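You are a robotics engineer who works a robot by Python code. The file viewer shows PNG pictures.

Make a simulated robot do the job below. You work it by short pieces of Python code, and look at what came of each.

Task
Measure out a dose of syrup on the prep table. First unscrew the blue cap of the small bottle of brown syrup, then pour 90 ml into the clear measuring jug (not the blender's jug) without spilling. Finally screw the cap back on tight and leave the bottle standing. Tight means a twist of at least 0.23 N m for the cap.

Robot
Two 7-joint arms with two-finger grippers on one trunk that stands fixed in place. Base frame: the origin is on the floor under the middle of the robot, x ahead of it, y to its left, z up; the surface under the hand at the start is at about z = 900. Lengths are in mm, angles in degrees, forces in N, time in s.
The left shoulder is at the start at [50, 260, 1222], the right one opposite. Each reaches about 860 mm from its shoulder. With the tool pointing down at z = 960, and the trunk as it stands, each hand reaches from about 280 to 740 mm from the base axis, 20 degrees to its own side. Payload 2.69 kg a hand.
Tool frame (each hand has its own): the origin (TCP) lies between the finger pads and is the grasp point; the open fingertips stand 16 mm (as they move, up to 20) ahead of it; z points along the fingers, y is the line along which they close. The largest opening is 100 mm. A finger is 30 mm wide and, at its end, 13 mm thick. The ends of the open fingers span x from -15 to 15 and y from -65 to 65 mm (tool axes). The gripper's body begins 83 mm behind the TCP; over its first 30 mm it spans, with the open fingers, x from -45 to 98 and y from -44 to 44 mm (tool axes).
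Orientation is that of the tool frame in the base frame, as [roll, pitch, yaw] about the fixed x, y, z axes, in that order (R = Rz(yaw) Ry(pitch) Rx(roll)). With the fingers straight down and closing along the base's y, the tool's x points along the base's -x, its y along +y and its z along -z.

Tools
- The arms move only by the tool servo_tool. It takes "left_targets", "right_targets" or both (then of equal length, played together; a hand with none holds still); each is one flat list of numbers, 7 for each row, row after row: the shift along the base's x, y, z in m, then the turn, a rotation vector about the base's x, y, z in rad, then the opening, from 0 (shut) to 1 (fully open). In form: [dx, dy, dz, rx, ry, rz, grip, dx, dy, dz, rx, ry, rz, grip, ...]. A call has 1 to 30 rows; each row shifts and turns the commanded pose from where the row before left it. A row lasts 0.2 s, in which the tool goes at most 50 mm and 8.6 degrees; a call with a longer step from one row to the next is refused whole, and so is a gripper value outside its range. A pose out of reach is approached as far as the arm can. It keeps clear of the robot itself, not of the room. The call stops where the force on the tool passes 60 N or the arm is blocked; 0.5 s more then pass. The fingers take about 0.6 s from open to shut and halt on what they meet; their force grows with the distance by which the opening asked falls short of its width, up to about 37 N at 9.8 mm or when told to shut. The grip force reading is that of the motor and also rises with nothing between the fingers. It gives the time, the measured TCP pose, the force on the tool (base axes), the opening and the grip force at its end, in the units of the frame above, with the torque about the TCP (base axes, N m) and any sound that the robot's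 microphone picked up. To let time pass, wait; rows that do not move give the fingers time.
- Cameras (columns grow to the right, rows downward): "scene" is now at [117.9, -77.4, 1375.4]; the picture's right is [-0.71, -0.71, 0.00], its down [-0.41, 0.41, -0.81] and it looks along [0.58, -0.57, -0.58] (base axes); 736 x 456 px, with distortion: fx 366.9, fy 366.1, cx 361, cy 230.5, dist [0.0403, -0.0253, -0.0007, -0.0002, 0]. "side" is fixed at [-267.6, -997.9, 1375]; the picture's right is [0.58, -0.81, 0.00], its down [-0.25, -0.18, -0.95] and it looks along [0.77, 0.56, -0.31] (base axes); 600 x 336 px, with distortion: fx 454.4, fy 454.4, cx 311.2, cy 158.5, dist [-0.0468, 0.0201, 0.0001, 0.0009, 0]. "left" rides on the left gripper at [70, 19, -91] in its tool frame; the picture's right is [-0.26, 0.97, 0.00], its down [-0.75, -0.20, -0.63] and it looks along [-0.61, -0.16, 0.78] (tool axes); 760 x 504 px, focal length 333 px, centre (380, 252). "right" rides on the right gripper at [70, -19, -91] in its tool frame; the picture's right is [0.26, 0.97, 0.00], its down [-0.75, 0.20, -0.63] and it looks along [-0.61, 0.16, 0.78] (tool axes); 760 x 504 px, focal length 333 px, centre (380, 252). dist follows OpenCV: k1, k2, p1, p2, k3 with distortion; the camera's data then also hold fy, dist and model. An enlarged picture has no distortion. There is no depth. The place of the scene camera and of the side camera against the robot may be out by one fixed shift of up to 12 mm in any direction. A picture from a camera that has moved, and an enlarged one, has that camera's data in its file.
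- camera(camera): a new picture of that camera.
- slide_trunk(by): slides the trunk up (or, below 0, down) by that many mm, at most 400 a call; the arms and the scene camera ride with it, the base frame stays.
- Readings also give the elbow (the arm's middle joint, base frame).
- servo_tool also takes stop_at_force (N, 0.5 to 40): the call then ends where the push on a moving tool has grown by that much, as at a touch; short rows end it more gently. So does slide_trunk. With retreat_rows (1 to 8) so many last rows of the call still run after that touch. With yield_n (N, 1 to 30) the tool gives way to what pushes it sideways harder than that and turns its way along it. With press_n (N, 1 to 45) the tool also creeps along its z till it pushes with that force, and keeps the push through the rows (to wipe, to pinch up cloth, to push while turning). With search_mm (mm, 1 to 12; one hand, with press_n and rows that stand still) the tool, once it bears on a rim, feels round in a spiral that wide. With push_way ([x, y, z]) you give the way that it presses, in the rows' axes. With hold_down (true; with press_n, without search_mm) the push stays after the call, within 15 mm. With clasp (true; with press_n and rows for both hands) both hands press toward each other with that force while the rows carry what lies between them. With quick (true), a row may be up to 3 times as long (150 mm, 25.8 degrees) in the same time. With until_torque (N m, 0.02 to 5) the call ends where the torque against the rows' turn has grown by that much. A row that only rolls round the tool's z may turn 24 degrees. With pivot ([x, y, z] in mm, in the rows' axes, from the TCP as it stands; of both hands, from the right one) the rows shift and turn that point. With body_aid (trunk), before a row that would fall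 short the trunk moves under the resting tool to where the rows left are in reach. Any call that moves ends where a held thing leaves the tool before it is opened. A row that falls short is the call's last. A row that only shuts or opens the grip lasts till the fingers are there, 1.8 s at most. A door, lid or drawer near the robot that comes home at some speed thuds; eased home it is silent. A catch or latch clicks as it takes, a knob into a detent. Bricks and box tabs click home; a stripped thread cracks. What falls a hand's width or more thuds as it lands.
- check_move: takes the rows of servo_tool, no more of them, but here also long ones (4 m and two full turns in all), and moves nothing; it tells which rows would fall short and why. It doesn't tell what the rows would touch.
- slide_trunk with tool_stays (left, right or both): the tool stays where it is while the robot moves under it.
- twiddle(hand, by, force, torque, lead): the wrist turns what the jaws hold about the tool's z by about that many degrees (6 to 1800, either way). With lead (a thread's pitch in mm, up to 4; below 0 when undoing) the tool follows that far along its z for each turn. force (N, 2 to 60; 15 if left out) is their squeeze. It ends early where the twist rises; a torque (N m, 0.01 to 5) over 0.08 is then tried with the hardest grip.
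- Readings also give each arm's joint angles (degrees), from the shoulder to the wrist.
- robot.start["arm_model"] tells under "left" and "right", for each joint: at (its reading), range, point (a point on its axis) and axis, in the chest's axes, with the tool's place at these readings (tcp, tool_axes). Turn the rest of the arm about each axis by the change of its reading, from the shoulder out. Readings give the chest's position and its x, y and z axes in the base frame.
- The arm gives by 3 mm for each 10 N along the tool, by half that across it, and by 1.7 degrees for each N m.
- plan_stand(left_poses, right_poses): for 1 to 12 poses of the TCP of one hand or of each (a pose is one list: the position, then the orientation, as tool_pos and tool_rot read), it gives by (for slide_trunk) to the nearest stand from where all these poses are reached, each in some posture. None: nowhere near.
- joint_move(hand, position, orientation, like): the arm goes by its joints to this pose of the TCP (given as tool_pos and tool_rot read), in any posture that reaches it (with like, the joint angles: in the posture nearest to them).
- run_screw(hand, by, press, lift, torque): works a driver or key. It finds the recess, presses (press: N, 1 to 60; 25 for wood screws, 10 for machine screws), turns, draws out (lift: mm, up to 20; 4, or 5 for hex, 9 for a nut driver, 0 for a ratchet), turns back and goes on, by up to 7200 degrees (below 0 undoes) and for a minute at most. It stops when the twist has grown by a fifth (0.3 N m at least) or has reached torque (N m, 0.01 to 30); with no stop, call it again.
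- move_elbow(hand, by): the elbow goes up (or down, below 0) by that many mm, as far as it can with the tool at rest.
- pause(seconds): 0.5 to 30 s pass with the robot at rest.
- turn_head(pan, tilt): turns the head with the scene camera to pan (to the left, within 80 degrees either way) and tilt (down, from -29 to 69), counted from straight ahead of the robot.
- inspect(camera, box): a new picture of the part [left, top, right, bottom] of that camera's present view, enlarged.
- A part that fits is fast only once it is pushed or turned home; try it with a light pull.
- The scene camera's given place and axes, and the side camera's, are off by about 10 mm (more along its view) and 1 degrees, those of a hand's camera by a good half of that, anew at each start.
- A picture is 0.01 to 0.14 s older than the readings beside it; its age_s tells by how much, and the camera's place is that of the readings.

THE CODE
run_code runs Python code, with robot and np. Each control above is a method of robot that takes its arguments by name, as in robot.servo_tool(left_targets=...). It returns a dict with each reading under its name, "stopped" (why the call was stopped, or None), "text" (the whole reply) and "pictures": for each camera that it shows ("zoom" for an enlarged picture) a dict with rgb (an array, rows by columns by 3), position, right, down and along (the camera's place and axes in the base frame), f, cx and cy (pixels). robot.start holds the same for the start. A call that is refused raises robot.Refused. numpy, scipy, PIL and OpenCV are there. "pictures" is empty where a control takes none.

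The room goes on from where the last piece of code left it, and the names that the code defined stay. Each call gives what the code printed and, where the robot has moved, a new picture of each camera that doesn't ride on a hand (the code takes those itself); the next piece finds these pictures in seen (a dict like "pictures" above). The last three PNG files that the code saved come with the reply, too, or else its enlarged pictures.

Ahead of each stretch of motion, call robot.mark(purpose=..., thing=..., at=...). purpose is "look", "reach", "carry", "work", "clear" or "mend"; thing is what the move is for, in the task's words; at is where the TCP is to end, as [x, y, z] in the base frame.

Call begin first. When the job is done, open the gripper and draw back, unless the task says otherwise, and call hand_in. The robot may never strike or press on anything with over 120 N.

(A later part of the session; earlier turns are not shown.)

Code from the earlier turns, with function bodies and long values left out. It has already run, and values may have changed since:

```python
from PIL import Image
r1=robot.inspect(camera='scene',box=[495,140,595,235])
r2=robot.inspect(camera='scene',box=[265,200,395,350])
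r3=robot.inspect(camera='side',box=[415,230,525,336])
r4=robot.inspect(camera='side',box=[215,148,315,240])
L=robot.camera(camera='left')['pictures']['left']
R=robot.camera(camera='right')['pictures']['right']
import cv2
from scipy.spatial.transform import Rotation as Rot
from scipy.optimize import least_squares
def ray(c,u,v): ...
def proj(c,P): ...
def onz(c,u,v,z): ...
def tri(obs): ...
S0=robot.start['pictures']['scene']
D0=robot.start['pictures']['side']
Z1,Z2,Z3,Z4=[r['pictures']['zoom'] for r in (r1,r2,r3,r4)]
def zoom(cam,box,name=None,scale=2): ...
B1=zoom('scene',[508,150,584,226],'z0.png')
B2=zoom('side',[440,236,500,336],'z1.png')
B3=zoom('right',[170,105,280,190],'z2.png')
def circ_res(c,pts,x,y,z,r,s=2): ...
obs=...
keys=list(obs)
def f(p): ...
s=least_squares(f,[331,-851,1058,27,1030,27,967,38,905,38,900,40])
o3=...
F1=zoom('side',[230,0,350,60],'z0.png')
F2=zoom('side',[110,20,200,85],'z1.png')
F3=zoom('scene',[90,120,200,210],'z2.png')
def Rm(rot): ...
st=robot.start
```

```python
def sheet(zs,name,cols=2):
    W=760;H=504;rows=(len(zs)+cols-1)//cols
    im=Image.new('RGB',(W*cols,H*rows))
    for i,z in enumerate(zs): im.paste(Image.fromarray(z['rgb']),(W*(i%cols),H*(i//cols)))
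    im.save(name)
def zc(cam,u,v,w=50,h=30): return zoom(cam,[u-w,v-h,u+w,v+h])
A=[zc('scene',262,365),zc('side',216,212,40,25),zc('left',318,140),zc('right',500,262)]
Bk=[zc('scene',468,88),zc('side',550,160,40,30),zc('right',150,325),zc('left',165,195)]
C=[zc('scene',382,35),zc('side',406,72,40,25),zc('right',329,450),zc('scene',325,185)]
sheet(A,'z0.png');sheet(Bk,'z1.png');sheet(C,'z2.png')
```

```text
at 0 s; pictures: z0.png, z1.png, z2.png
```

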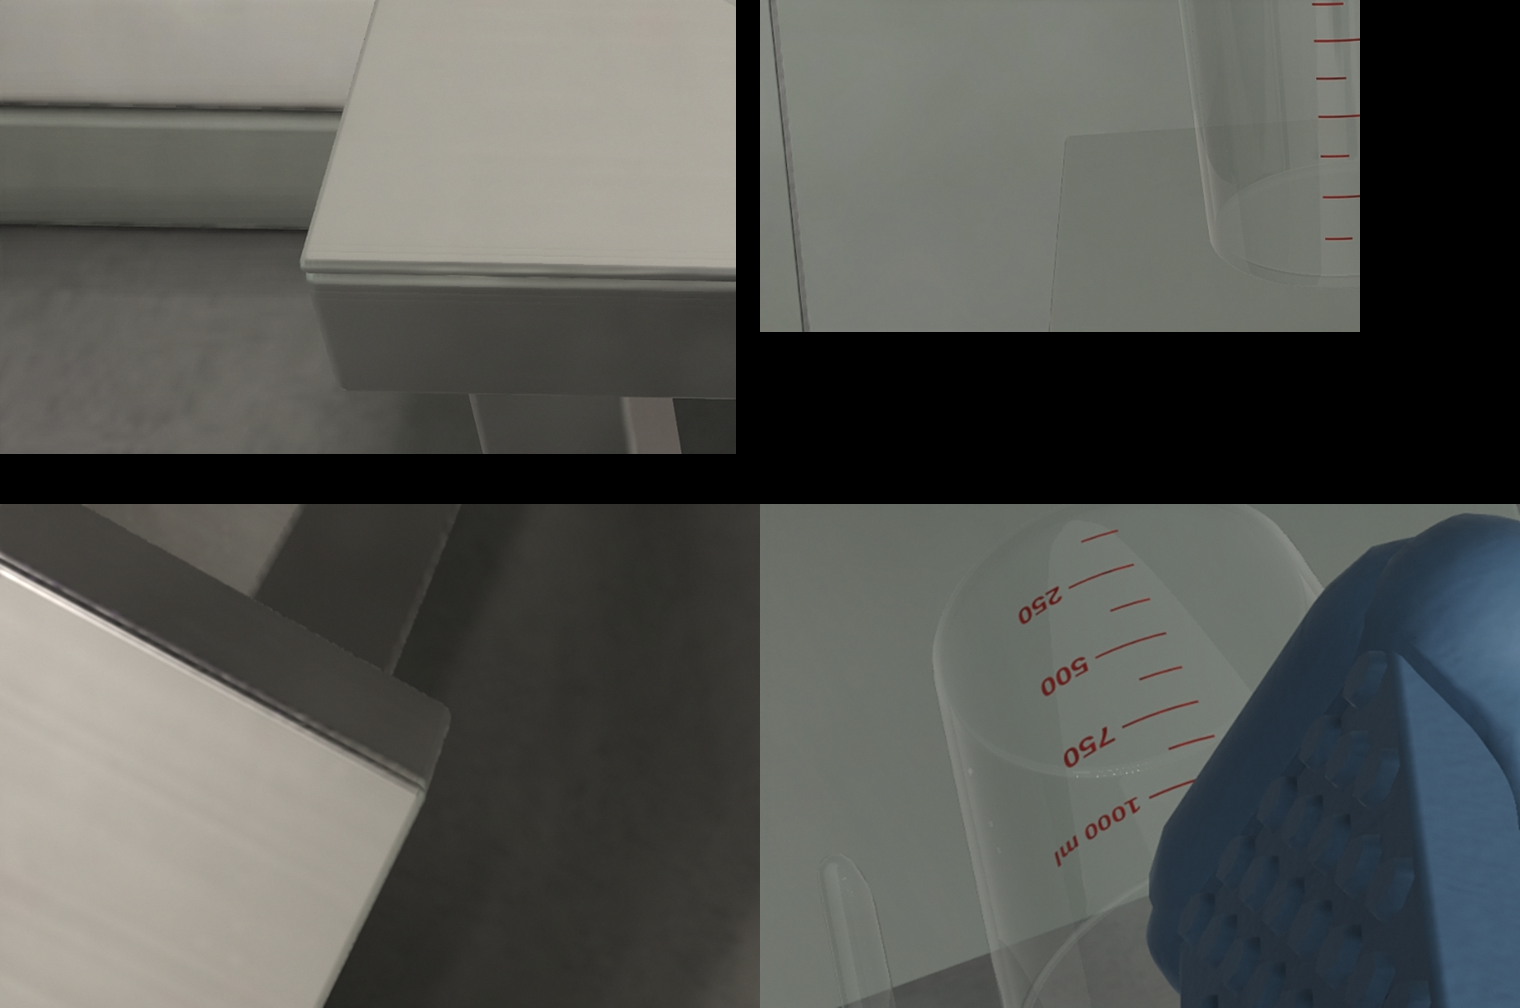

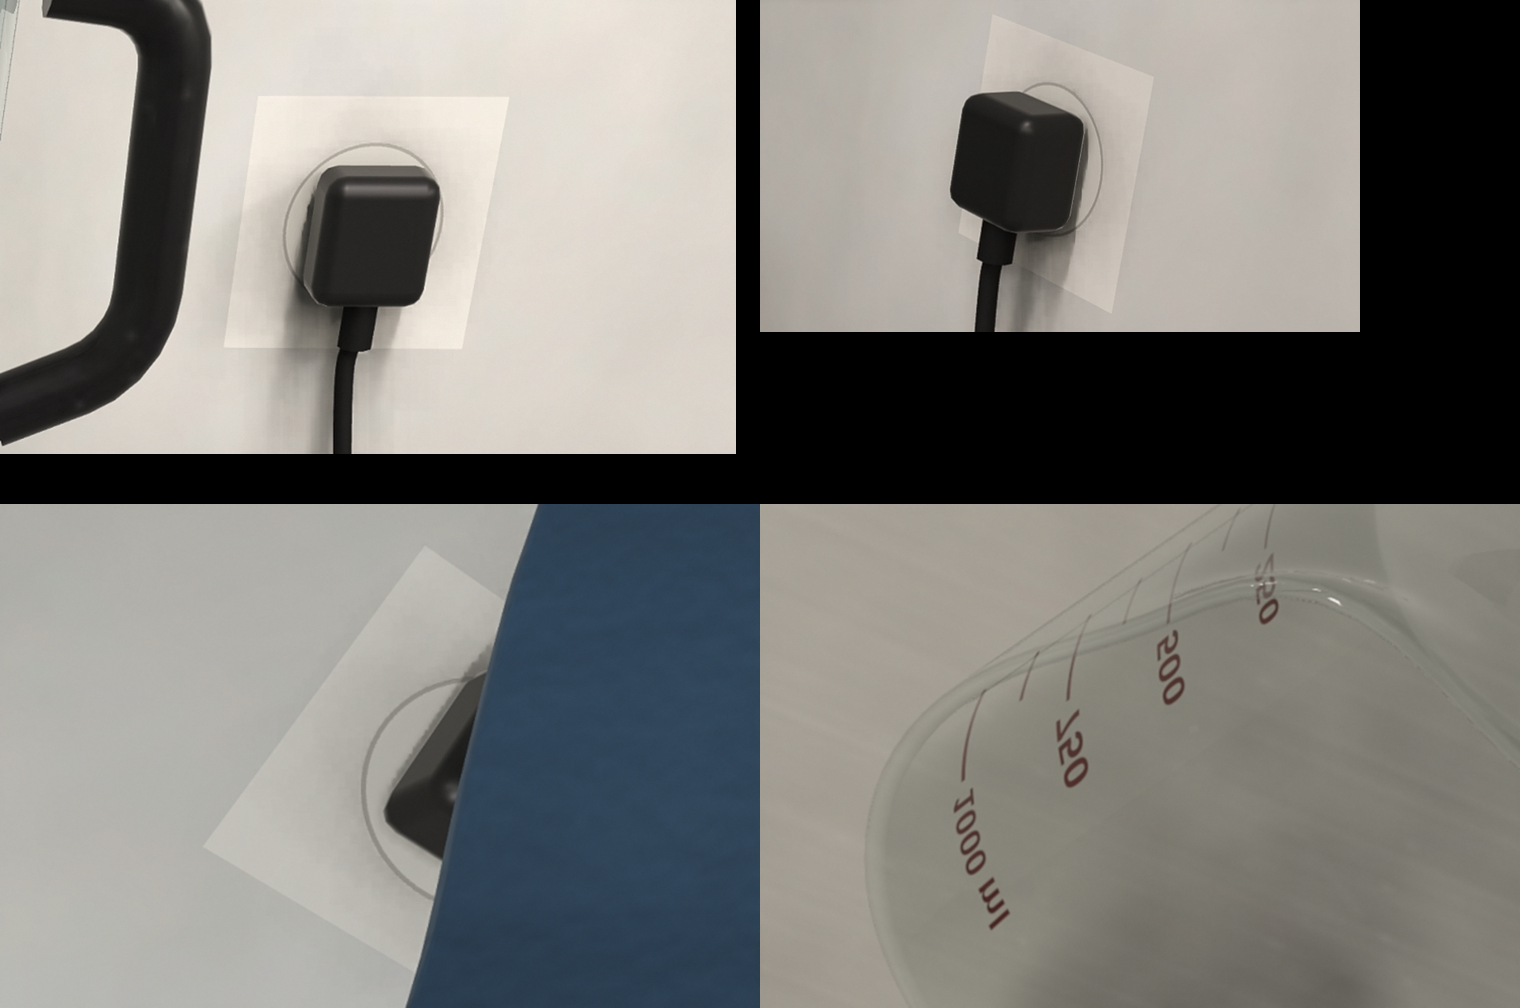

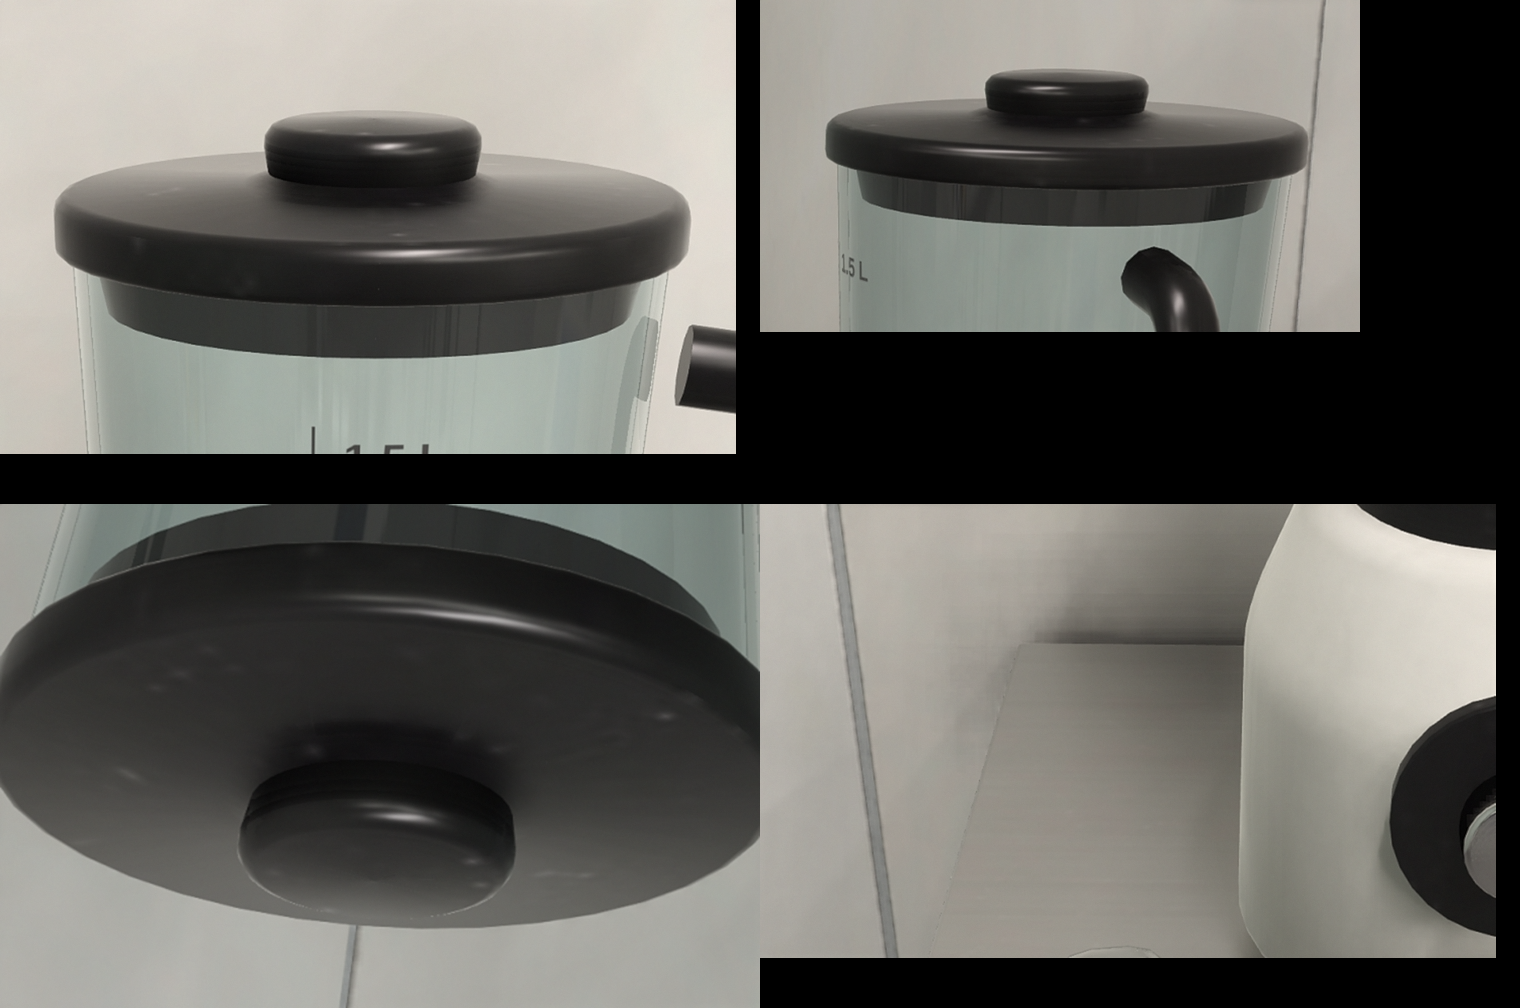

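```python
CN=['scene','side','left','right']
def fix(c,e):
    M=np.c_[c['right'],c['down'],c['along']]
    U,_,Vt=np.linalg.svd(M);M=U@Vt
    M2=M@Rot.from_rotvec(np.radians(e[3:6])).as_matrix()
    d=dict(c);d['position']=np.array(c['position'])+M@e[:3];d['right'],d['down'],d['along']=M2.T
    return d
PT={'corner':[('scene',A[0],302,262),('side',A[1],1066-760,136),('left',A[2],419,793-504)],
'cornerlow':[('scene',A[0],343,390),('left',A[2],450,708-504)],
'sTL':[('scene',Bk[0],258,96),('side',Bk[1],992-760,14)],
'sTR':[('scene',Bk[0],509,97),('side',Bk[1],1154-760,76),('right',Bk[2],204,846-504)],
'sBL':[('scene',Bk[0],224,347),('side',Bk[1],958-760,233)],
'sBR':[('scene',Bk[0],462,349),('side',Bk[1],1112-760,313),('right',Bk[2],425,546-504)],
'knob':[('scene',C[0],373,122),('side',C[1],1067-760,75),('right',C[2],376,872-504)],
'm250r':[('side',Z4,585/2,493/2),('right',A[3],1070-760,588-504),('left',Bk[3],1266-760,548-504)],
'm500r':[('side',Z4,583/2,405.5/2),('right',A[3],1096-760,658-504),('left',Bk[3],1169-760,622-504)],
'm750r':[('side',Z4,581/2,322.5/2),('right',A[3],1123-760,727-504),('left',Bk[3],1069-760,700-504)],
'm1000r':[('side',Z4,579/2,243/2),('right',A[3],1150-760,798-504),('left',Bk[3],963-760,780-504)],
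'm500l':[('side',Z4,528/2,407.5/2),('right',A[3],1166-760,633-504),('left',Bk[3],1192-760,544-504)],
'm750l':[('side',Z4,523/2,325/2),('right',A[3],1198-760,701.5-504),('left',Bk[3],1091-760,615-504)],
'm250l':[('side',A[1],1323-760,197),('right',A[3],1134-760,565-504)],
'm125l':[('side',A[1],1325.5-760,239),('right',A[3],1118-760,530.5-504)],
}
KN=[]
for cam,c,h,sg,u,v in [('side',F1,'right',1,195,382),('side',F1,'right',-1,940,405),('side',F2,'left',1,405,521),('side',F2,'left',-1,712,555),('scene',F3,'left',-1,905,745)]:
    T=np.array(st[h+'_tool_pos']);M=Rm(st[h+'_tool_rot']);KN.append((cam,c,u/2,v/2,T+M@[0,58*sg,16],1.5))
CO={k:[({id(B1):'scene',id(B2):'side'}[id(c)],c,p) for c,p in obs[k]] for k in obs}
for k in o3: CO[k].append(('right',B3,o3[k]))
pk=list(PT)
def raydist(c,u,v,X):
    p,d=ray(c,u,v);w=X-p;return w-d*(w@d)
def f(p):
    E={n:p[6*i:6*i+6] for i,n in enumerate(CN)};out=[]
    for n in CN:
        sp,sr=(10,0.8) if n in('scene','side') else (4,0.45)
        out+=list(E[n][:3]/sp)+list(E[n][3:]/sr)
    b=p[24:36];X=p[36:].reshape(-1,3)
    for i,k in enumerate(keys):
        for n,c,pts in CO[k]: out+=list(circ_res(fix(c,E[n]),pts,b[0],b[1],b[2+2*i],b[3+2*i])/0.5)
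    for k,x in zip(pk,X):
        for n,c,u,v in PT[k]: out+=list(raydist(fix(c,E[n]),u,v,x)/(0.8 if k in('knob','corner','cornerlow') else 0.4))
    for n,c,u,v,x,sg in KN: out+=list(raydist(fix(c,E[n]),u,v,x)/sg)
    P=dict(zip(pk,X))
    out+=[(P['sTL'][2]-P['sTR'][2])/.3,(P['sBL'][2]-P['sBR'][2])/.3]+list((P['sTR']-P['sBR'])[:2]/.3)+list((P['sTL']-P['sBL'])[:2]/.3)
    out.append((b[10]-1.5-P['corner'][2])/1.5)
    return np.array(out)
x0=np.r_[np.zeros(24),s.x,np.concatenate([tri([(c,u,v) for n,c,u,v in PT[k]])[0] for k in pk])]
ba=least_squares(f,x0)
E={n:ba.x[6*i:6*i+6] for i,n in enumerate(CN)};print(E);print(ba.x[24:36],ba.cost)
for k,x in zip(pk,ba.x[36:].reshape(-1,3)):print(k,x)
sd=np.sqrt(np.diag(np.linalg.inv(ba.jac.T@ba.jac)));print(sd[:39])
print(np.round(ba.fun[np.abs(ba.fun)>1.5],1),np.where(np.abs(ba.fun)>1.5),len(ba.fun))
```

```text
{'scene': array([-11.75,   8.92,   4.95,  -0.76,  -1.1 ,  -0.57]), 'side': array([-12.82,   3.37,  10.24,   0.04,  -0.09,   0.25]), 'left': array([ 0.09,  2.23, -2.14,  0.07,  0.02, -0.31]), 'right': array([-3.68, -0.89, -2.47,  0.11, -0.77, -0.24])}
[ 351.44 -828.71 1039.37   23.69 1014.13   23.75  950.2    34.95  904.49   34.91  900.62   34.61] 23.114922780419132
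corner [ 450.76 -166.49  899.03]
cornerlow [ 451.57 -167.13  853.22]
sTL [ 637.29 -849.44 1157.26]
sTR [ 582.06 -905.06 1157.26]
sBL [ 637.28 -849.43 1078.91]
sBR [ 582.08 -905.02 1078.92]
knob [ 617.38 -587.61 1280.32]
m250r [ 420.62 -350.79  935.31]
m500r [ 419.58 -352.37  965.51]
m750r [ 418.58 -353.78  993.54]
m1000r [ 417.57 -355.15 1019.97]
m500l [ 408.36 -339.76  965.61]
m750l [ 406.88 -340.74  993.61]
m250l [ 410.06 -338.51  935.1 ]
m125l [ 410.85 -337.96  918.96]
[2.24 1.46 2.08 0.16 0.2  0.12 2.14 1.96 4.75 0.12 0.16 0.14 2.92 2.4  2.88 0.29 0.33 0.29 1.67 1.99 2.24 0.14 0.16 0.16 2.19 2.9  1.73 0.15 1.81 0.27 2.07
 0.33 2.33 0.68 2.29 0.37 1.71 1.59 2.28]
[-1.7 -2.1  2.3] (array([22, 28, 37]),) 247
at 0 s; pictures: none, as the robot has not moved
```

```python
def FX(n,c): return fix(c,E[n])
def sil(c,pts,xy,s=2):
    # closest approach of ray to the vertical axis -> (r,z)
    o=[]
    for u,v in pts:
        p,d=ray(c,(u+.5)/s-.5,(v+.5)/s-.5);t=((np.array(xy)-p[:2])@d[:2])/(d[:2]@d[:2]);X=p+t*d
        o.append((np.hypot(*(X[:2]-xy)),X[2]))
    return np.array(o)
BXY=ba.x[24:26].copy()
print(sil(FX('scene',B1),[(450,720),(480,620),(510,520),(540,420),(557,360),(580,318),(620,280),(684,234),(955,290),(985,370),(988,420),(970,480),(915,630),(850,800)],BXY))
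print(sil(FX('side',B2),[(409,570),(423,420),(436,290),(450,237),(505,182),(712,220),(750,280),(757,330),(745,430),(715,620)],BXY))
rimS=[(226,150),(240,108),(280,78),(345,62),(400,63),(450,83),(478,112),(485,140),(474,170),(235,180)]
rimD=[(470,62),(540,54),(605,54),(680,68),(725,92),(733,110),(700,143),(620,167),(531,172),(473,170)]
botS=[(280,370),(300,397),(335,414),(375,418),(420,406),(455,372)]
botD=[(411,548),(440,574),(490,590),(550,594),(620,586),(680,563),(714,532)]
def g(p):
    return np.r_[circ_res(FX('scene',Z2),rimS,p[0],p[1],p[2],p[3],1),circ_res(FX('side',Z4),rimD,p[0],p[1],p[2],p[3])*.5,circ_res(FX('scene',Z2),botS,p[0],p[1],p[4],p[5],1),circ_res(FX('side',Z4),botD,p[0],p[1],p[4],p[5])*.5]
j=least_squares(g,[455,-315,1040,60,900,50]);print('jug',j.x,np.std(j.fun))
print('spout',tri([(FX('scene',Z2),368,240),(FX('side',Z4),319/2,131/2)]))
Sx=FX('scene',S0);Dx=FX('side',D0);Rx=FX('right',R)
print('table',onz(Sx,253,371,900),onz(Sx,660,380,900),onz(Sx,310,173,900),onz(Sx,620,174,900),onz(Rx,475,0,900),onz(Rx,0,42,900))
print('knob',tri([(Sx,379,203),(Dx,355,196),(Rx,392,287)]),'handle',tri([(Sx,440,80),(Dx,424,112),(Rx,291,370)]))
print(robot.start['text'])
```

```text
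[[  34.7   904.09]
 [  34.75  926.46]
 [  34.79  948.13]
 [  34.84  969.15]
 [  35.03  981.42]
 [  33.39  990.26]
 [  28.91  998.83]
 [  21.18 1009.57]
 [  22.43 1009.86]
 [  31.06  996.97]
 [  34.2   988.16]
 [  34.83  976.44]
 [  34.95  945.69]
 [  34.68  908.88]]
[[  34.58  900.1 ]
 [  34.77  942.49]
 [  34.73  978.05]
 [  32.8   992.55]
 [  22.03 1008.89]
 [  22.59 1008.95]
 [  32.01  996.15]
 [  34.83  984.06]
 [  35.19  957.84]
 [  34.38  905.73]]
jug [ 452.79 -311.06 1044.49   59.89  901.06   50.01] 0.4770560780767902
spout (array([ 394.42, -270.01, 1045.26]), [np.float64(0.4), np.float64(0.4)])
table [ 448.53 -165.21  900.  ] [  53.92 -559.71  900.  ] [ 873.06 -587.29  900.  ] [  292.11 -1174.4    900.  ] [  88.21 -529.3   900.  ] [  304.31 -1163.08   900.  ]
knob (array([ 545.22, -514.11,  983.21]), [np.float64(1.1), np.float64(1.6), np.float64(2.3)]) handle (array([ 541.5 , -663.26, 1189.49]), [np.float64(3.5), np.float64(1.3), np.float64(3.9)])
time_s: 0.0
left_tool_pos: [370.7, -61.3, 1255.8]
left_tool_rot: [180.0, 0.0, -179.9]
left_force: [0.1, -0.3, -0.4]
left_torque: [0.0, 0.0, 0.05]
left_finger_gap: 100.0
left_grip_force: 0.0
left_joint angles: [123.1, 1.7, -85.8, 82.8, -57.5, 98.4, -95.2]
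left_elbow: [326.1, 250.2, 1404.6]
right_tool_pos: [171.5, -626.0, 1359.6]
right_tool_rot: [179.9, 0.0, 180.0]
right_force: [-0.1, -0.6, -0.1]
right_torque: [-0.01, 0.0, 0.0]
right_finger_gap: 100.1
right_grip_force: 0.0
right_joint angles: [139.6, 8.9, 67.3, 82.5, 41.5, 103.8, 72.0]
right_elbow: [253.2, -327.0, 1473.3]
trunk travel left (down, up): [-280.0, 43.0]
chest position: [1.0, 0.3, 1221.8]
chest axes: [[1.0, 0.0004, 0.0], [-0.0004, 1.0, 0.0], [0.0, 0.0, 1.0]]
head pan, tilt: [-44.9, 35.5]
at 0 s; pictures: none, as the robot has not moved
```

```python
AM=robot.start['arm_model']
CH=np.array(st['chest position'])
def fk(h,q):
    m=AM[h];Rr=np.eye(3);t=np.zeros(3);pts=[];ax=[]
    for i in range(7):
        p=np.array(m['point'][i]);a=np.array(m['axis'][i]);a=a/np.linalg.norm(a)
        pts.append(Rr@p+t+CH);ax.append(Rr@a)
        Q=Rot.from_rotvec(a*np.radians(q[i]-m['at'][i])).as_matrix()
        t=Rr@(p-Q@p)+t;Rr=Rr@Q
    return Rr@np.array(m['tcp'])+t+CH,Rr@np.array(m['tool_axes']).T,np.array(pts),np.array(ax)
def ik(h,q,P,M,n=30):
    q=np.array(q,float);rg=np.array(AM[h]['range'])
    for _ in range(n):
        p,Mm,pts,ax=fk(h,q)
        e=np.r_[(P-p)/300,Rot.from_matrix(M@Mm.T).as_rotvec()]
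        if np.linalg.norm(e)<1e-4:break
        J=np.r_[np.cross(ax,p-pts).T/300,ax.T]
        q=np.clip(q+np.degrees(J.T@np.linalg.solve(J@J.T+1e-3*np.eye(6),e)),rg[:,0],rg[:,1])
    return q,np.linalg.norm(e)
def side_M(az,pitch=9):
    a=np.radians(az);p=np.radians(pitch)
    z=np.array([np.cos(a)*np.cos(p),np.sin(a)*np.cos(p),-np.sin(p)]);x=np.array([np.cos(a)*np.sin(p),np.sin(a)*np.sin(p),np.cos(p)])
    return np.c_[x,np.cross(z,x),z]
def down_M(az):
    a=np.radians(az);x=np.array([np.cos(a),np.sin(a),0]);z=np.array([0,0,-1.]);return np.c_[x,np.cross(z,x),z]
from scipy.interpolate import CubicSpline,PchipInterpolator
from scipy.spatial.transform import RotationSpline,Slerp
def path(way,n=None,vp=35,vr=6.5,ease=True):
    P=np.array([w[0] for w in way],float);Rs=Rot.from_matrix([w[1] for w in way])
    d=[max(np.linalg.norm(P[i+1]-P[i])/vp,np.degrees((Rs[i+1]*Rs[i].inv()).magnitude())/vr,1e-3) for i in range(len(way)-1)]
    T=np.r_[0,np.cumsum(d)]
    if n is None:n=int(np.ceil(T[-1]))+(2 if ease else 0)
    w=np.ones(n)
    if ease and n>4: w[0]=w[-1]=.35;w[1]=w[-2]=.7
    ts=np.clip(np.cumsum(w)/w.sum()*T[-1],0,T[-1])
    if len(way)==2: return list(zip(P[0]+np.outer(ts/T[-1],P[1]-P[0]),Slerp(T,Rs)(ts).as_matrix()))
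    return list(zip(PchipInterpolator(T,P)(ts),RotationSpline(T,Rs)(ts).as_matrix()))
def rows(start,poses,g):
    out=[];p,M=start;g=np.broadcast_to(g,(len(poses),))
    for (p2,M2),gg in zip(poses,g):
        out+=list((p2-p)/1000)+list(Rot.from_matrix(M2@M.T).as_rotvec())+[gg];p,M=p2,M2
    return [float(x) for x in out]
def sim(h,q,poses,every=4):
    for i,(p,M) in enumerate(poses):
        q,e=ik(h,q,p,M)
        if i%every==every-1 or i==len(poses)-1: print(i,p.round(),q.round(),'elbow',fk(h,q)[2][3].round(),'wrist',fk(h,q)[2][5].round(),round(e,3))
    return q
def pose(r,h): return np.array(r[h+'_tool_pos'],float),Rm(r[h+'_tool_rot'])
cmd={h:pose(st,h) for h in('left','right')}
AZ=-48
MG=side_M(AZ);PG=np.array([351.4,-828.7,961])+3*MG[:,2]
PRE=PG-85*MG[:,2]+[0,0,5]
p1=path([cmd['right'],(PRE,MG)])
q=sim('right',st['right_joint angles'],p1)
print(robot.check_move(right_targets=rows(cmd['right'],p1,1))['text'])
MC=side_M(40);PC=np.array([400,-190,1135.])
p2=path([(PG,MG),(PG+[0,10,60],MG),(np.array([410,-520,1125.]),side_M(-5)),(PC,MC)])
q=sim('right',q,p2)
print(robot.check_move(right_targets=rows(cmd['right'],[(PRE,MG),(PG,MG)]+p2,1))['text'])
for az in (0,60,120,180,240,300):
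    qq=st['left_joint angles']
    for a in np.linspace(180,az,10): qq,e=ik('left',qq,PC+[0,0,75],down_M(a))
    print(az,qq,e)
```

```text
3 [ 188. -645. 1309.] [134.   3.  72.  94.  45.  85.  58.] elbow [ 285. -297. 1452.] wrist [ 202. -601. 1509.] 0.0
7 [ 210. -669. 1243.] [129.  -3.  81. 110.  56.  57.  37.] elbow [ 308. -260. 1430.] wrist [ 223. -569. 1422.] 0.0
11 [ 232. -694. 1177.] [136.  -3. 101. 122.  85.  22.  -5.] elbow [ 284. -263. 1456.] wrist [ 225. -548. 1321.] 0.0
15 [ 253. -719. 1112.] [108.   1. 101. 126. 148.  45. -60.] elbow [ 366. -286. 1320.] wrist [ 211. -547. 1215.] 0.0
19 [ 275. -744. 1046.] [ 96.  12. 114. 122. 164.  66. -94.] elbow [ 370. -344. 1245.] wrist [ 182. -566. 1111.] 0.309
23 [ 295. -766.  985.] [ 137.   58.  132.  106.  159.   76. -171.] elbow [ 172. -547. 1333.] wrist [ 164. -613. 1019.] 0.0
24 [ 297. -769.  979.] [ 135.   59.  133.  104.  157.   76. -172.] elbow [ 171. -550. 1324.] wrist [ 162. -618. 1011.] 0.0
every row is in reach
3 [ 356. -804. 1043.] [ 141.   51.  131.   98.  157.   63. -167.] elbow [ 186. -525. 1365.] wrist [ 216. -658. 1075.] 0.0
7 [ 386. -682. 1098.] [ 149.   37.  126.  118.  145.   72. -166.] elbow [ 192. -473. 1431.] wrist [ 210. -581. 1130.] 0.0
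11 [ 410. -530. 1124.] [ 152.   28.  129.  132.  129.   79. -169.] elbow [ 195. -428. 1467.] wrist [ 209. -506. 1156.] 0.0
15 [ 409. -397. 1131.] [ 148.   19.  136.  141.  120.   88. -172.] elbow [ 225. -378. 1477.] wrist [ 212. -444. 1163.] 0.001
19 [ 405. -261. 1135.] [ 140.   -4.  147.  144.  125.  101. -169.] elbow [ 277. -249. 1463.] wrist [ 253. -376. 1170.] 0.114
22 [ 400. -190. 1135.] [ 135.  -23.  147.  144.  135.  112. -158.] elbow [ 282. -141. 1426.] wrist [ 271. -340. 1175.] 0.173
right hand would fall short: row 20, 21, 22, 23, 24, 25 (row 20: joint 4 at its end (1 is at the shoulder); short by 33.0 mm and 4.0 degrees; the last pose is in reach with the trunk moved by -200.0 mm; with body_aid the robot looks for a place from which the rows are in reach)
0 [ 104.18  -23.    -67.01   51.94  -89.52  111.29 -172.  ] 1.9254951587104254
60 [ 104.47  -23.    -67.52   52.22  -89.02  110.73 -172.  ] 0.8741644888179119
120 [ 115.75  -22.95  -85.06   52.11  -67.83  100.   -161.93] 2.291032001017916e-06
180 [ 118.97  -22.84  -89.99   52.08  -61.88   97.24 -103.25] 1.4227534248020106e-06
240 [122.79 -23.   -95.87  52.05 -54.76  94.15 -45.18] 0.0012134335071893611
300 [ 126.3   -23.   -101.3    52.06  -48.1    91.52   12.71] 0.01814670098797457
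at 0 s; pictures: scene, side
```

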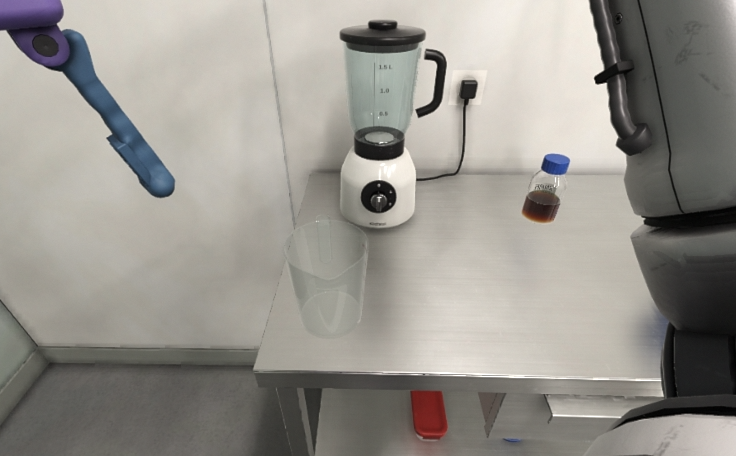

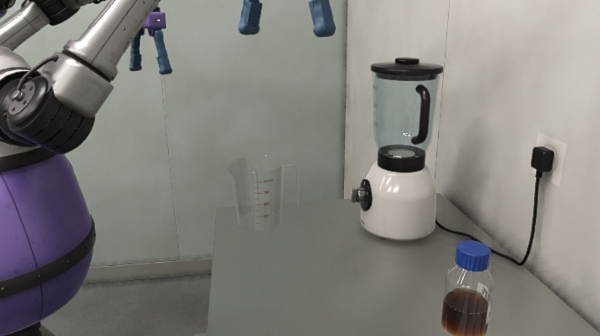

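```python
rng=np.random.default_rng(0)
def postures(h,P,M,n=60,show=True):
    rg=np.array(AM[h]['range']);out=[]
    for _ in range(n):
        q,e=ik(h,rng.uniform(rg[:,0]*.8,rg[:,1]*.8),P,M,40)
        if e<1e-3 and all(np.abs(q-o).max()>15 for o in out): out.append(q)
    out.sort(key=lambda q:fk(h,q)[2][3][2])
    if show:
        for q in out: print('  ',q.round(),fk(h,q)[2][3].round(),'margin',np.minimum(q-rg[:,0],rg[:,1]-q).min().round())
    return out
print('grasp');postures('right',PG,MG)
print('cap');postures('right',PC,MC)
JC=np.array([452.8,-311.1,1044.5])
def pour_pose(az,tilt,lip,sg=1,pitch=9):
    a=np.radians(az);fw=np.array([np.cos(a),np.sin(a),0]);lf=np.array([-np.sin(a),np.cos(a),0])*sg
    Q=Rot.from_rotvec(-sg*fw*np.radians(tilt)).as_matrix()
    return lip-Q@(np.array([0,0,76.])+18*lf-3*fw),Q@side_M(az,pitch)
print('pour');postures('right',*pour_pose(10,90,JC+[0,-10,35]))
```

```text
grasp
   [ 13.  18.  71.  85.  40. -36. 134.] [ 128. -380.  924.] margin 38.0
   [  1.  23.  61.  85.  38. -27. 153.] [  66. -406.  926.] margin 19.0
   [ -8.  28.  55.  85.  31. -22. 172.] [  25. -430.  939.] margin 0.0
   [ 27.  15.  82.  85.  38. -45. 117.] [ 196. -364.  944.] margin 38.0
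   [ -13.   32.   50.   85. -158.   19.    9.] [   0. -448.  955.] margin 6.0
   [ 164.  146. -132.   85. -164.   18.   19.] [ -11. -458.  965.] margin 0.0
   [ -17.   35.   48.   85.   15.  -18. -159.] [ -13. -460.  967.] margin 13.0
   [ 42.  15.  95.  85.  33. -53. 102.] [ 259. -362.  986.] margin 38.0
   [ 156.  140. -137.   85.   -2.  -17. -133.] [ -34. -482.  993.] margin 7.0
   [ -24.   40.   43.   85.   -3.  -17. -131.] [ -35. -484.  994.] margin 41.0
   [-30.  45.  40.  85. 164.  18.  70.] [ -47. -502. 1019.] margin 0.0
   [ -31.   46.   39.   85.  -18.  -18. -107.] [ -49. -505. 1024.] margin 35.0
   [  54.   17.  105.   85. -153.   59.  -91.] [ 299. -373. 1035.] margin 11.0
   [ 146.  131. -142.   85.  -24.  -20.  -96.] [ -53. -515. 1039.] margin 5.0
   [-40.  54.  35.  85. -32. -23. -80.] [ -56. -533. 1069.] margin 26.0
   [ 138.  124. -146.   85.  -34.  -24.  -75.] [ -56. -538. 1079.] margin 1.0
   [ 64.  20. 114.  85.  21. -64.  78.] [ 321. -391. 1084.] margin 33.0
   [  68.   22.  116.   85. -162.   65. -106.] [ 326. -398. 1101.] margin 2.0
   [-50.  62.  33.  85. -39. -29. -61.] [ -51. -556. 1116.] margin 16.0
   [  94.  102. -135.   85.  -39.  -42.  -34.] [  -4. -585. 1204.] margin 12.0
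   [  81.  100. -126.   85.  141.   44.  150.] [   8. -587. 1217.] margin 21.0
   [  62.   98. -112.   85.  -38.  -46.  -26.] [  22. -589. 1229.] margin 35.0
   [  48.   98. -100.   85.  143.   47.  156.] [  30. -589. 1236.] margin 16.0
   [ 10.  98. -69.  85. -35. -50. -18.] [  53. -589. 1252.] margin 49.0
   [  8.  98. -67.  85. 145.  51. 163.] [  54. -589. 1253.] margin 9.0
   [ -7. 100. -55.  85. 146.  52. 166.] [  68. -588. 1260.] margin 6.0
   [ -66.  125.  -35.   85.  164.   66. -161.] [ 221. -537. 1280.] margin 0.0
   [-66. 125. -35.  85. -16. -66.  19.] [ 221. -537. 1280.] margin 0.0
cap
pour
   [ -2.  -1.  33. 136.  44. -53.  60.] [  57. -267.  891.] margin 8.0
   [  -2.    0.   33.  136. -136.   52. -119.] [  54. -271.  891.] margin 8.0
   [-11.  15.  26. 136.  38. -40.  79.] [   9. -354.  908.] margin 8.0
   [  10.  -16.   43.  136. -135.   67. -136.] [ 122. -183.  908.] margin 7.0
   [ 18. -23.  51. 136.  44. -74.  36.] [ 160. -145.  931.] margin 0.0
   [-17.  28.  22. 136.  27. -33.  99.] [ -15. -420.  940.] margin 8.0
   [ -21.   36.   20.  136. -164.   29.  -64.] [ -24. -459.  969.] margin 0.0
   [-24.  44.  18. 136.   3. -28. 135.] [ -27. -495. 1004.] margin 8.0
   [-30.  56.  17. 136. 164.  29. -18.] [ -23. -538. 1059.] margin 0.0
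   [-34.  61.  18. 136. -23. -31. 172.] [ -17. -553. 1085.] margin 0.0
   [ 121.  100. -147.  136.  -39.  -42. -159.] [  18. -586. 1182.] margin 0.0
   [ 121.  100. -147.  136.  141.   42.   21.] [  18. -586. 1182.] margin 0.0
   [-63.  81.  36. 136. 140.  42.  23.] [  20. -587. 1188.] margin 3.0
   [  82.   96. -112.  136.  -42.  -46. -151.] [  35. -590. 1217.] margin 8.0
   [  66.   95.  -96.  136.  -43.  -47. -149.] [  40. -590. 1224.] margin 8.0
   [ 20.  97. -53. 136. 136.  51.  36.] [  54. -589. 1248.] margin 8.0
   [   1.  100.  -35.  136.  -45.  -54. -141.] [  67. -587. 1267.] margin 8.0
   [-41. 147. -21. 136. 142.  89.  80.] [ 245. -445. 1414.] margin 0.0
at 0 s; pictures: none, as the robot has not moved
```

```python
MC=side_M(62);PC=np.array([385,-190,1125.])
print('cap');postures('right',PC,MC)
p2=path([(PG,MG),(PG+[0,10,60],MG),(np.array([420,-520,1115.]),side_M(10)),(PC,MC)])
print(robot.check_move(right_targets=rows(cmd['right'],[(PRE,MG),(PG,MG)]+p2[1::2]+[p2[-1]],1))['text'])
q0=np.array(st['right_joint angles'])
for like in ([-45,58,34,100,-35,-26,-70],[120,65,125,100,-23,-70,0],[40,85,90,100,-35,-50,-20],[20,80,-30,100,-35,-50,-20]):
    q,e=ik('right',like,PRE,MG,80);print('LIKE',q.round(),e,fk('right',q)[2][3].round())
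    for t in (.2,.4,.6,.8):
        p,M,pts,_=fk('right',q0+(q-q0)*t);print('   jm',p.round(),pts[3].round(),pts[5].round())
    q=sim('right',q,[(PG,MG)]+p2,7)
    for az,sg in((62,-1),(35,1)):
        print(' pour',az,sg)
        sim('right',q,path([(PC,MC),pour_pose(az,45,JC+[0,0,130],sg),pour_pose(az,92,JC+[0,0,35],sg)]),50)
```

```text
cap
   [  15.   -9.   31.  138. -104.  110.  -36.] [ 152. -219.  910.] margin 5.0
   [  18.  -13.   33.  138.   74. -115.  143.] [ 165. -196.  918.] margin 0.0
   [  0.  25.  17. 138.  90. -72. 149.] [  71. -405.  925.] margin 6.0
   [ -4.  37.  13. 138. -85.  59. -32.] [  54. -464.  962.] margin 6.0
   [ -6.  45.  11. 138.  98. -52. 147.] [  47. -494.  989.] margin 6.0
   [-11.  64.   8. 138. -69.  33. -40.] [  43. -557. 1077.] margin 6.0
   [-14.  72.   6. 138. 121. -24. 131.] [  47. -575. 1123.] margin 6.0
   [ 132.   91. -147.  138.  -13.   14.  -91.] [  64. -590. 1211.] margin 0.0
   [ 101.   91. -116.  138.   -9.   14.  -95.] [  65. -590. 1216.] margin 6.0
   [ 68.  91. -84. 138.  -7.  14. -97.] [  66. -590. 1218.] margin 6.0
   [ -14.  102.   -6.  138.   42.   18. -142.] [  87. -582. 1284.] margin 6.0
   [ -20.  119.   -8.  138. -111.  -32.   14.] [ 124. -549. 1364.] margin 6.0
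   [ 130.  -16.  145.  138.  106.  115. -169.] [ 306. -181. 1417.] margin 0.0
   [ 130.  -16.  145.  138.  -74. -115.   11.] [ 306. -181. 1417.] margin 0.0
   [-28. 147. -14. 138. -94. -61.   6.] [ 197. -443. 1455.] margin 0.0
every row is in reach
LIKE [-61.  48.  45. 104. -34. -31. -75.] 5.1691050351149537e-05 [-126. -513. 1106.]
   jm [ 104. -690. 1334.] [ 356. -371. 1282.] [ 287. -653. 1419.]
   jm [ 161. -715. 1413.] [ 309. -412. 1082.] [ 308. -665. 1278.]
   jm [ 334. -731. 1359.] [ 152. -449.  971.] [ 282. -662. 1173.]
   jm [ 399. -753. 1152.] [ -22. -483.  990.] [ 237. -645. 1087.]
6 [ 371. -752. 1069.] [-66.  57.  59. 106.  -8. -24. -94.] elbow [ -98. -545. 1144.] wrist [ 208. -632. 1102.] 0.0
13 [ 420. -496. 1116.] [-66.  57.  63. 123. -55.  16. -50.] elbow [ -96. -546. 1146.] wrist [ 225. -548. 1149.] 0.003
20 [ 400. -261. 1124.] [-49.  73.  41. 136. -44.  21. -62.] elbow [  -3. -579. 1155.] wrist [ 275. -420. 1157.] 0.0
23 [ 385. -190. 1125.] [-27.  86.  13. 138. -23.  15. -81.] elbow [  61. -589. 1198.] wrist [ 290. -369. 1157.] 0.0
 pour 62 -1
16 [ 388. -273. 1100.] [-49.  83.  29. 120.   1.  46. -19.] elbow [  37. -588. 1187.] wrist [ 321. -467. 1099.] 0.0
 pour 35 1
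17 [ 498. -371. 1100.] [ -65.   84.   43.  121.  -96.  -18. -100.] elbow [  38. -589. 1200.] wrist [ 314. -461. 1099.] 0.0
LIKE [131.  57. 134. 104. -21. -78.  12.] 3.94801789683996e-07 [ 187. -544. 1322.]
   jm [ 105. -738. 1251.] [ 254. -383. 1451.] [ 173. -693. 1439.]
   jm [  77. -822. 1155.] [ 247. -433. 1424.] [ 167. -721. 1309.]
   jm [ 115. -866. 1060.] [ 233. -476. 1392.] [ 160. -712. 1187.]
   jm [ 206. -847.  987.] [ 213. -514. 1358.] [ 157. -674. 1086.]
6 [ 371. -752. 1069.] [142.  44. 126. 106. -31. -69.  18.] elbow [ 199. -500. 1394.] wrist [ 208. -632. 1102.] 0.0
13 [ 420. -496. 1116.] [145.  29. 128. 123. -72. -88.  17.] elbow [ 221. -431. 1447.] wrist [ 224. -548. 1148.] 0.0
20 [ 400. -261. 1124.] [142.  12. 147. 136. -84. -92.   8.] elbow [ 260. -337. 1466.] wrist [ 274. -421. 1157.] 0.008
23 [ 385. -190. 1125.] [ 132.  -13.  147.  138.  -76. -111.   10.] elbow [ 302. -198. 1428.] wrist [ 290. -369. 1157.] 0.001
 pour 62 -1
16 [ 388. -273. 1100.] [ 124.   10.  145.  120.  -97. -115.   96.] elbow [ 330. -326. 1387.] wrist [ 321. -467. 1099.] 0.0
 pour 35 1
17 [ 498. -371. 1100.] [ 116.   -1.  138.  121.  -40. -115.  -63.] elbow [ 354. -269. 1353.] wrist [ 314. -461. 1099.] 0.0
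LIKE [ -25.   22.   56.  104. -161.   24.   15.] 1.527545646377871e-05 [ -65. -401.  946.]
   jm [  99. -611. 1391.] [ 355. -344. 1322.] [ 296. -634. 1445.]
   jm [ 240. -596. 1473.] [ 356. -358. 1143.] [ 342. -637. 1300.]
   jm [ 445. -636. 1331.] [ 262. -373.  993.] [ 322. -636. 1167.]
   jm [ 439. -717. 1084.] [ 104. -387.  921.] [ 254. -629. 1068.]
6 [ 371. -752. 1069.] [ -27.   38.   54.  106. -147.   32.   14.] elbow [ -51. -477.  995.] wrist [ 208. -632. 1102.] 0.0
13 [ 420. -496. 1116.] [-55.  53.  58. 123. -69.  22. -40.] elbow [ -94. -535. 1109.] wrist [ 224. -548. 1148.] 0.0
20 [ 400. -261. 1124.] [-39.  68.  34. 136. -55.  25. -53.] elbow [  -6. -571. 1125.] wrist [ 275. -420. 1157.] 0.0
23 [ 385. -190. 1125.] [-18.  80.   7. 138. -44.  18. -62.] elbow [  53. -585. 1163.] wrist [ 290. -369. 1157.] 0.0
 pour 62 -1
16 [ 388. -273. 1100.] [-38.  78.  21. 120.  -6.  47. -13.] elbow [  30. -584. 1164.] wrist [ 321. -467. 1099.] 0.0
 pour 35 1
17 [ 498. -371. 1100.] [ -33.   72.   19.  121. -126.   -5.  -77.] elbow [  17. -576. 1133.] wrist [ 314. -461. 1099.] 0.0
LIKE [-53. 126. -45. 104. -19. -79.  15.] 8.517223529357152e-07 [ 204. -536. 1318.]
   jm [ -14. -680. 1451.] [ 315. -448. 1288.] [ 185. -657. 1493.]
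   jm [ 223. -583. 1656.] [ 219. -536. 1155.] [ 275. -615. 1460.]
   jm [ 577. -572. 1381.] [  95. -584. 1172.] [ 388. -572. 1301.]
   jm [ 489. -692. 1009.] [  85. -584. 1278.] [ 336. -575. 1078.]
6 [ 371. -752. 1069.] [-42. 138. -54. 106. -30. -71.  21.] elbow [ 216. -492. 1390.] wrist [ 208. -632. 1102.] 0.0
13 [ 420. -496. 1116.] [-28. 147. -51. 123. -75. -81.  15.] elbow [ 189. -452. 1452.] wrist [ 224. -548. 1148.] 0.0
20 [ 400. -261. 1124.] [-25. 147. -27. 136. -94. -66.   7.] elbow [ 180. -447. 1462.] wrist [ 275. -420. 1157.] 0.0
23 [ 385. -190. 1125.] [-28. 147. -14. 138. -94. -61.   6.] elbow [ 197. -443. 1455.] wrist [ 290. -369. 1157.] 0.0
 pour 62 -1
16 [ 388. -273. 1100.] [ -42.  146.  -23.  120. -112.  -87.  103.] elbow [ 244. -451. 1410.] wrist [ 321. -467. 1099.] 0.0
 pour 35 1
17 [ 498. -371. 1100.] [-37. 138. -21. 121. -71. -73. -91.] elbow [ 213. -484. 1403.] wrist [ 314. -461. 1099.] 0.0
at 0 s; pictures: scene, side
```

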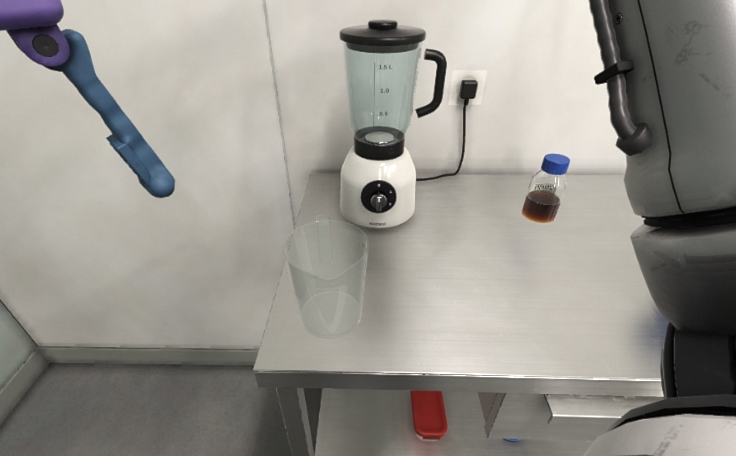

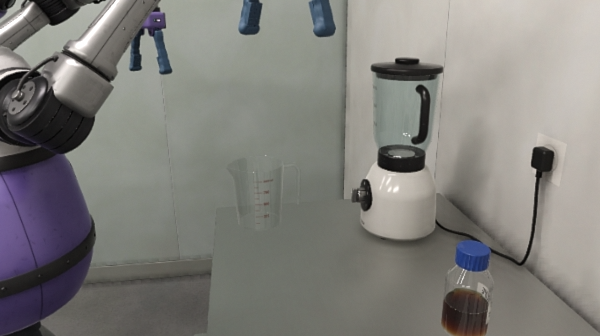

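```python
TN=np.array([0.707,-0.707,0]);TC=np.array([450,-166,900.]);TU=np.array([-0.707,-0.707,0])
def d_table(P):
    P=np.atleast_2d(P)-TC;a=np.maximum(0,-P@TN);b=np.maximum(0,-P@TU);c=np.maximum(0,P[:,2]);return np.sqrt(a*a+b*b+c*c)
def d_cyl(P,xy,r,zt):
    P=np.atleast_2d(P);a=np.maximum(0,np.hypot(P[:,0]-xy[0],P[:,1]-xy[1])-r);c=np.maximum(0,P[:,2]-zt);return np.hypot(a,c)
def links(h,q):
    p,M,pts,_=fk(h,q);return np.r_[np.linspace(pts[1],pts[3],8),np.linspace(pts[3],pts[5],10),np.linspace(pts[5],p-90*M[:,2],4)],p,M,pts
def ik_elbow(h,q,P,M,ez):
    def ff(x):
        p,Mm,pts,_=fk(h,x);return np.r_[(P-p),300*Rot.from_matrix(M@Mm.T).as_rotvec(),(pts[3][2]-ez)*.3]
    return least_squares(ff,q).x
for az in(-48,-62):
  Mg=side_M(az)
  for back,up,ez in((85,5,1060),(85,5,1120),(85,60,1100),(85,60,1160),(85,130,1100),(85,130,1160),(60,200,1150),(60,200,1200)):
    P=np.array([351.4,-828.7,961])-back*Mg[:,2]+[0,0,up]
    q=ik_elbow('right',[-30,55,34,100,-35,-26,-70],P,Mg,ez)
    dm=1e9;dev=0;db=1e9;dbo=1e9;zm=0
    for t in np.linspace(0,1,41):
        Lk,p,M,pts=links('right',q0+(q-q0)*t);dm=min(dm,d_table(Lk).min());db=min(db,d_cyl(np.r_[Lk,[p]],(617,-588),120,1285).min());dbo=min(dbo,d_cyl(p,BXY,35,1040).min());zm=max(zm,p[2])
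        a=cmd['right'][0];u=(P-a);s_=np.clip((p-a)@u/(u@u),0,1);dev=max(dev,np.linalg.norm(p-a-s_*u))
    print(az,back,up,q.round(),pts[3].round(),'table',dm.round(),'dev',round(dev),'blender',db.round(),'bottle',dbo.round(),'zmax',zm.round())
r=robot.check_move(right_targets=rows(cmd['right'],p1,1));print(r.keys())
```

```text
-48 85 5 [-51.  40.  46. 105. -25. -26. -93.] [-129. -485. 1060.] table 63.0 dev 176 blender 154.0 bottle 34.0 zmax 1404.0
-48 85 5 [-64.  49.  45. 105. -35. -33. -70.] [-126. -519. 1120.] table 72.0 dev 188 blender 149.0 bottle 30.0 zmax 1420.0
-48 85 60 [-60.  44.  55. 110. -14. -30. -96.] [-138. -502. 1100.] table 66.0 dev 142 blender 178.0 bottle 42.0 zmax 1388.0
-48 85 60 [-75.  51.  57. 110. -24. -35. -75.] [-134. -527. 1160.] table 71.0 dev 146 blender 180.0 bottle 42.0 zmax 1395.0
-48 85 130 [ -59.   44.   66.  115.    8.  -35. -118.] [-138. -502. 1100.] table 66.0 dev 139 blender 182.0 bottle 81.0 zmax 1367.0
-48 85 130 [-74.  48.  70. 115.  -2. -34. -97.] [-145. -519. 1160.] table 68.0 dev 140 blender 182.0 bottle 81.0 zmax 1370.0
-48 60 200 [ -69.   52.   79.  112.   19.  -38. -120.] [-123. -531. 1150.] table 74.0 dev 181 blender 184.0 bottle 133.0 zmax 1373.0
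-48 60 200 [ -84.   53.   84.  112.   13.  -35. -104.] [-129. -536. 1200.] table 72.0 dev 185 blender 182.0 bottle 133.0 zmax 1371.0
-62 85 5 [-46.  47.  36. 108. -27. -52. -88.] [ -93. -509. 1060.] table 73.0 dev 221 blender 117.0 bottle 40.0 zmax 1457.0
-62 85 5 [-58.  57.  36. 108. -26. -58. -74.] [ -83. -544. 1120.] table 88.0 dev 226 blender 120.0 bottle 37.0 zmax 1464.0
-62 85 60 [-55.  52.  46. 114. -17. -56. -91.] [ -98. -528. 1100.] table 79.0 dev 186 blender 156.0 bottle 43.0 zmax 1441.0
-62 85 60 [-71.  60.  51. 114. -17. -60. -77.] [ -89. -553. 1160.] table 87.0 dev 183 blender 168.0 bottle 42.0 zmax 1436.0
-62 85 130 [ -54.   51.   58.  118.   -5.  -59. -105.] [ -98. -528. 1100.] table 79.0 dev 154 blender 190.0 bottle 81.0 zmax 1424.0
-62 85 130 [-71.  57.  64. 118.  -5. -60. -91.] [-102. -546. 1160.] table 82.0 dev 158 blender 190.0 bottle 81.0 zmax 1415.0
-62 60 200 [ -64.   59.   73.  115.    7.  -60. -107.] [ -85. -552. 1150.] table 90.0 dev 184 blender 191.0 bottle 133.0 zmax 1412.0
-62 60 200 [-82.  61.  82. 115.   7. -59. -96.] [ -90. -558. 1200.] table 85.0 dev 195 blender 188.0 bottle 133.0 zmax 1401.0
dict_keys(['stopped', 'text', 'every row is in reach', 'pictures'])
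at 0 s; pictures: scene, side
```

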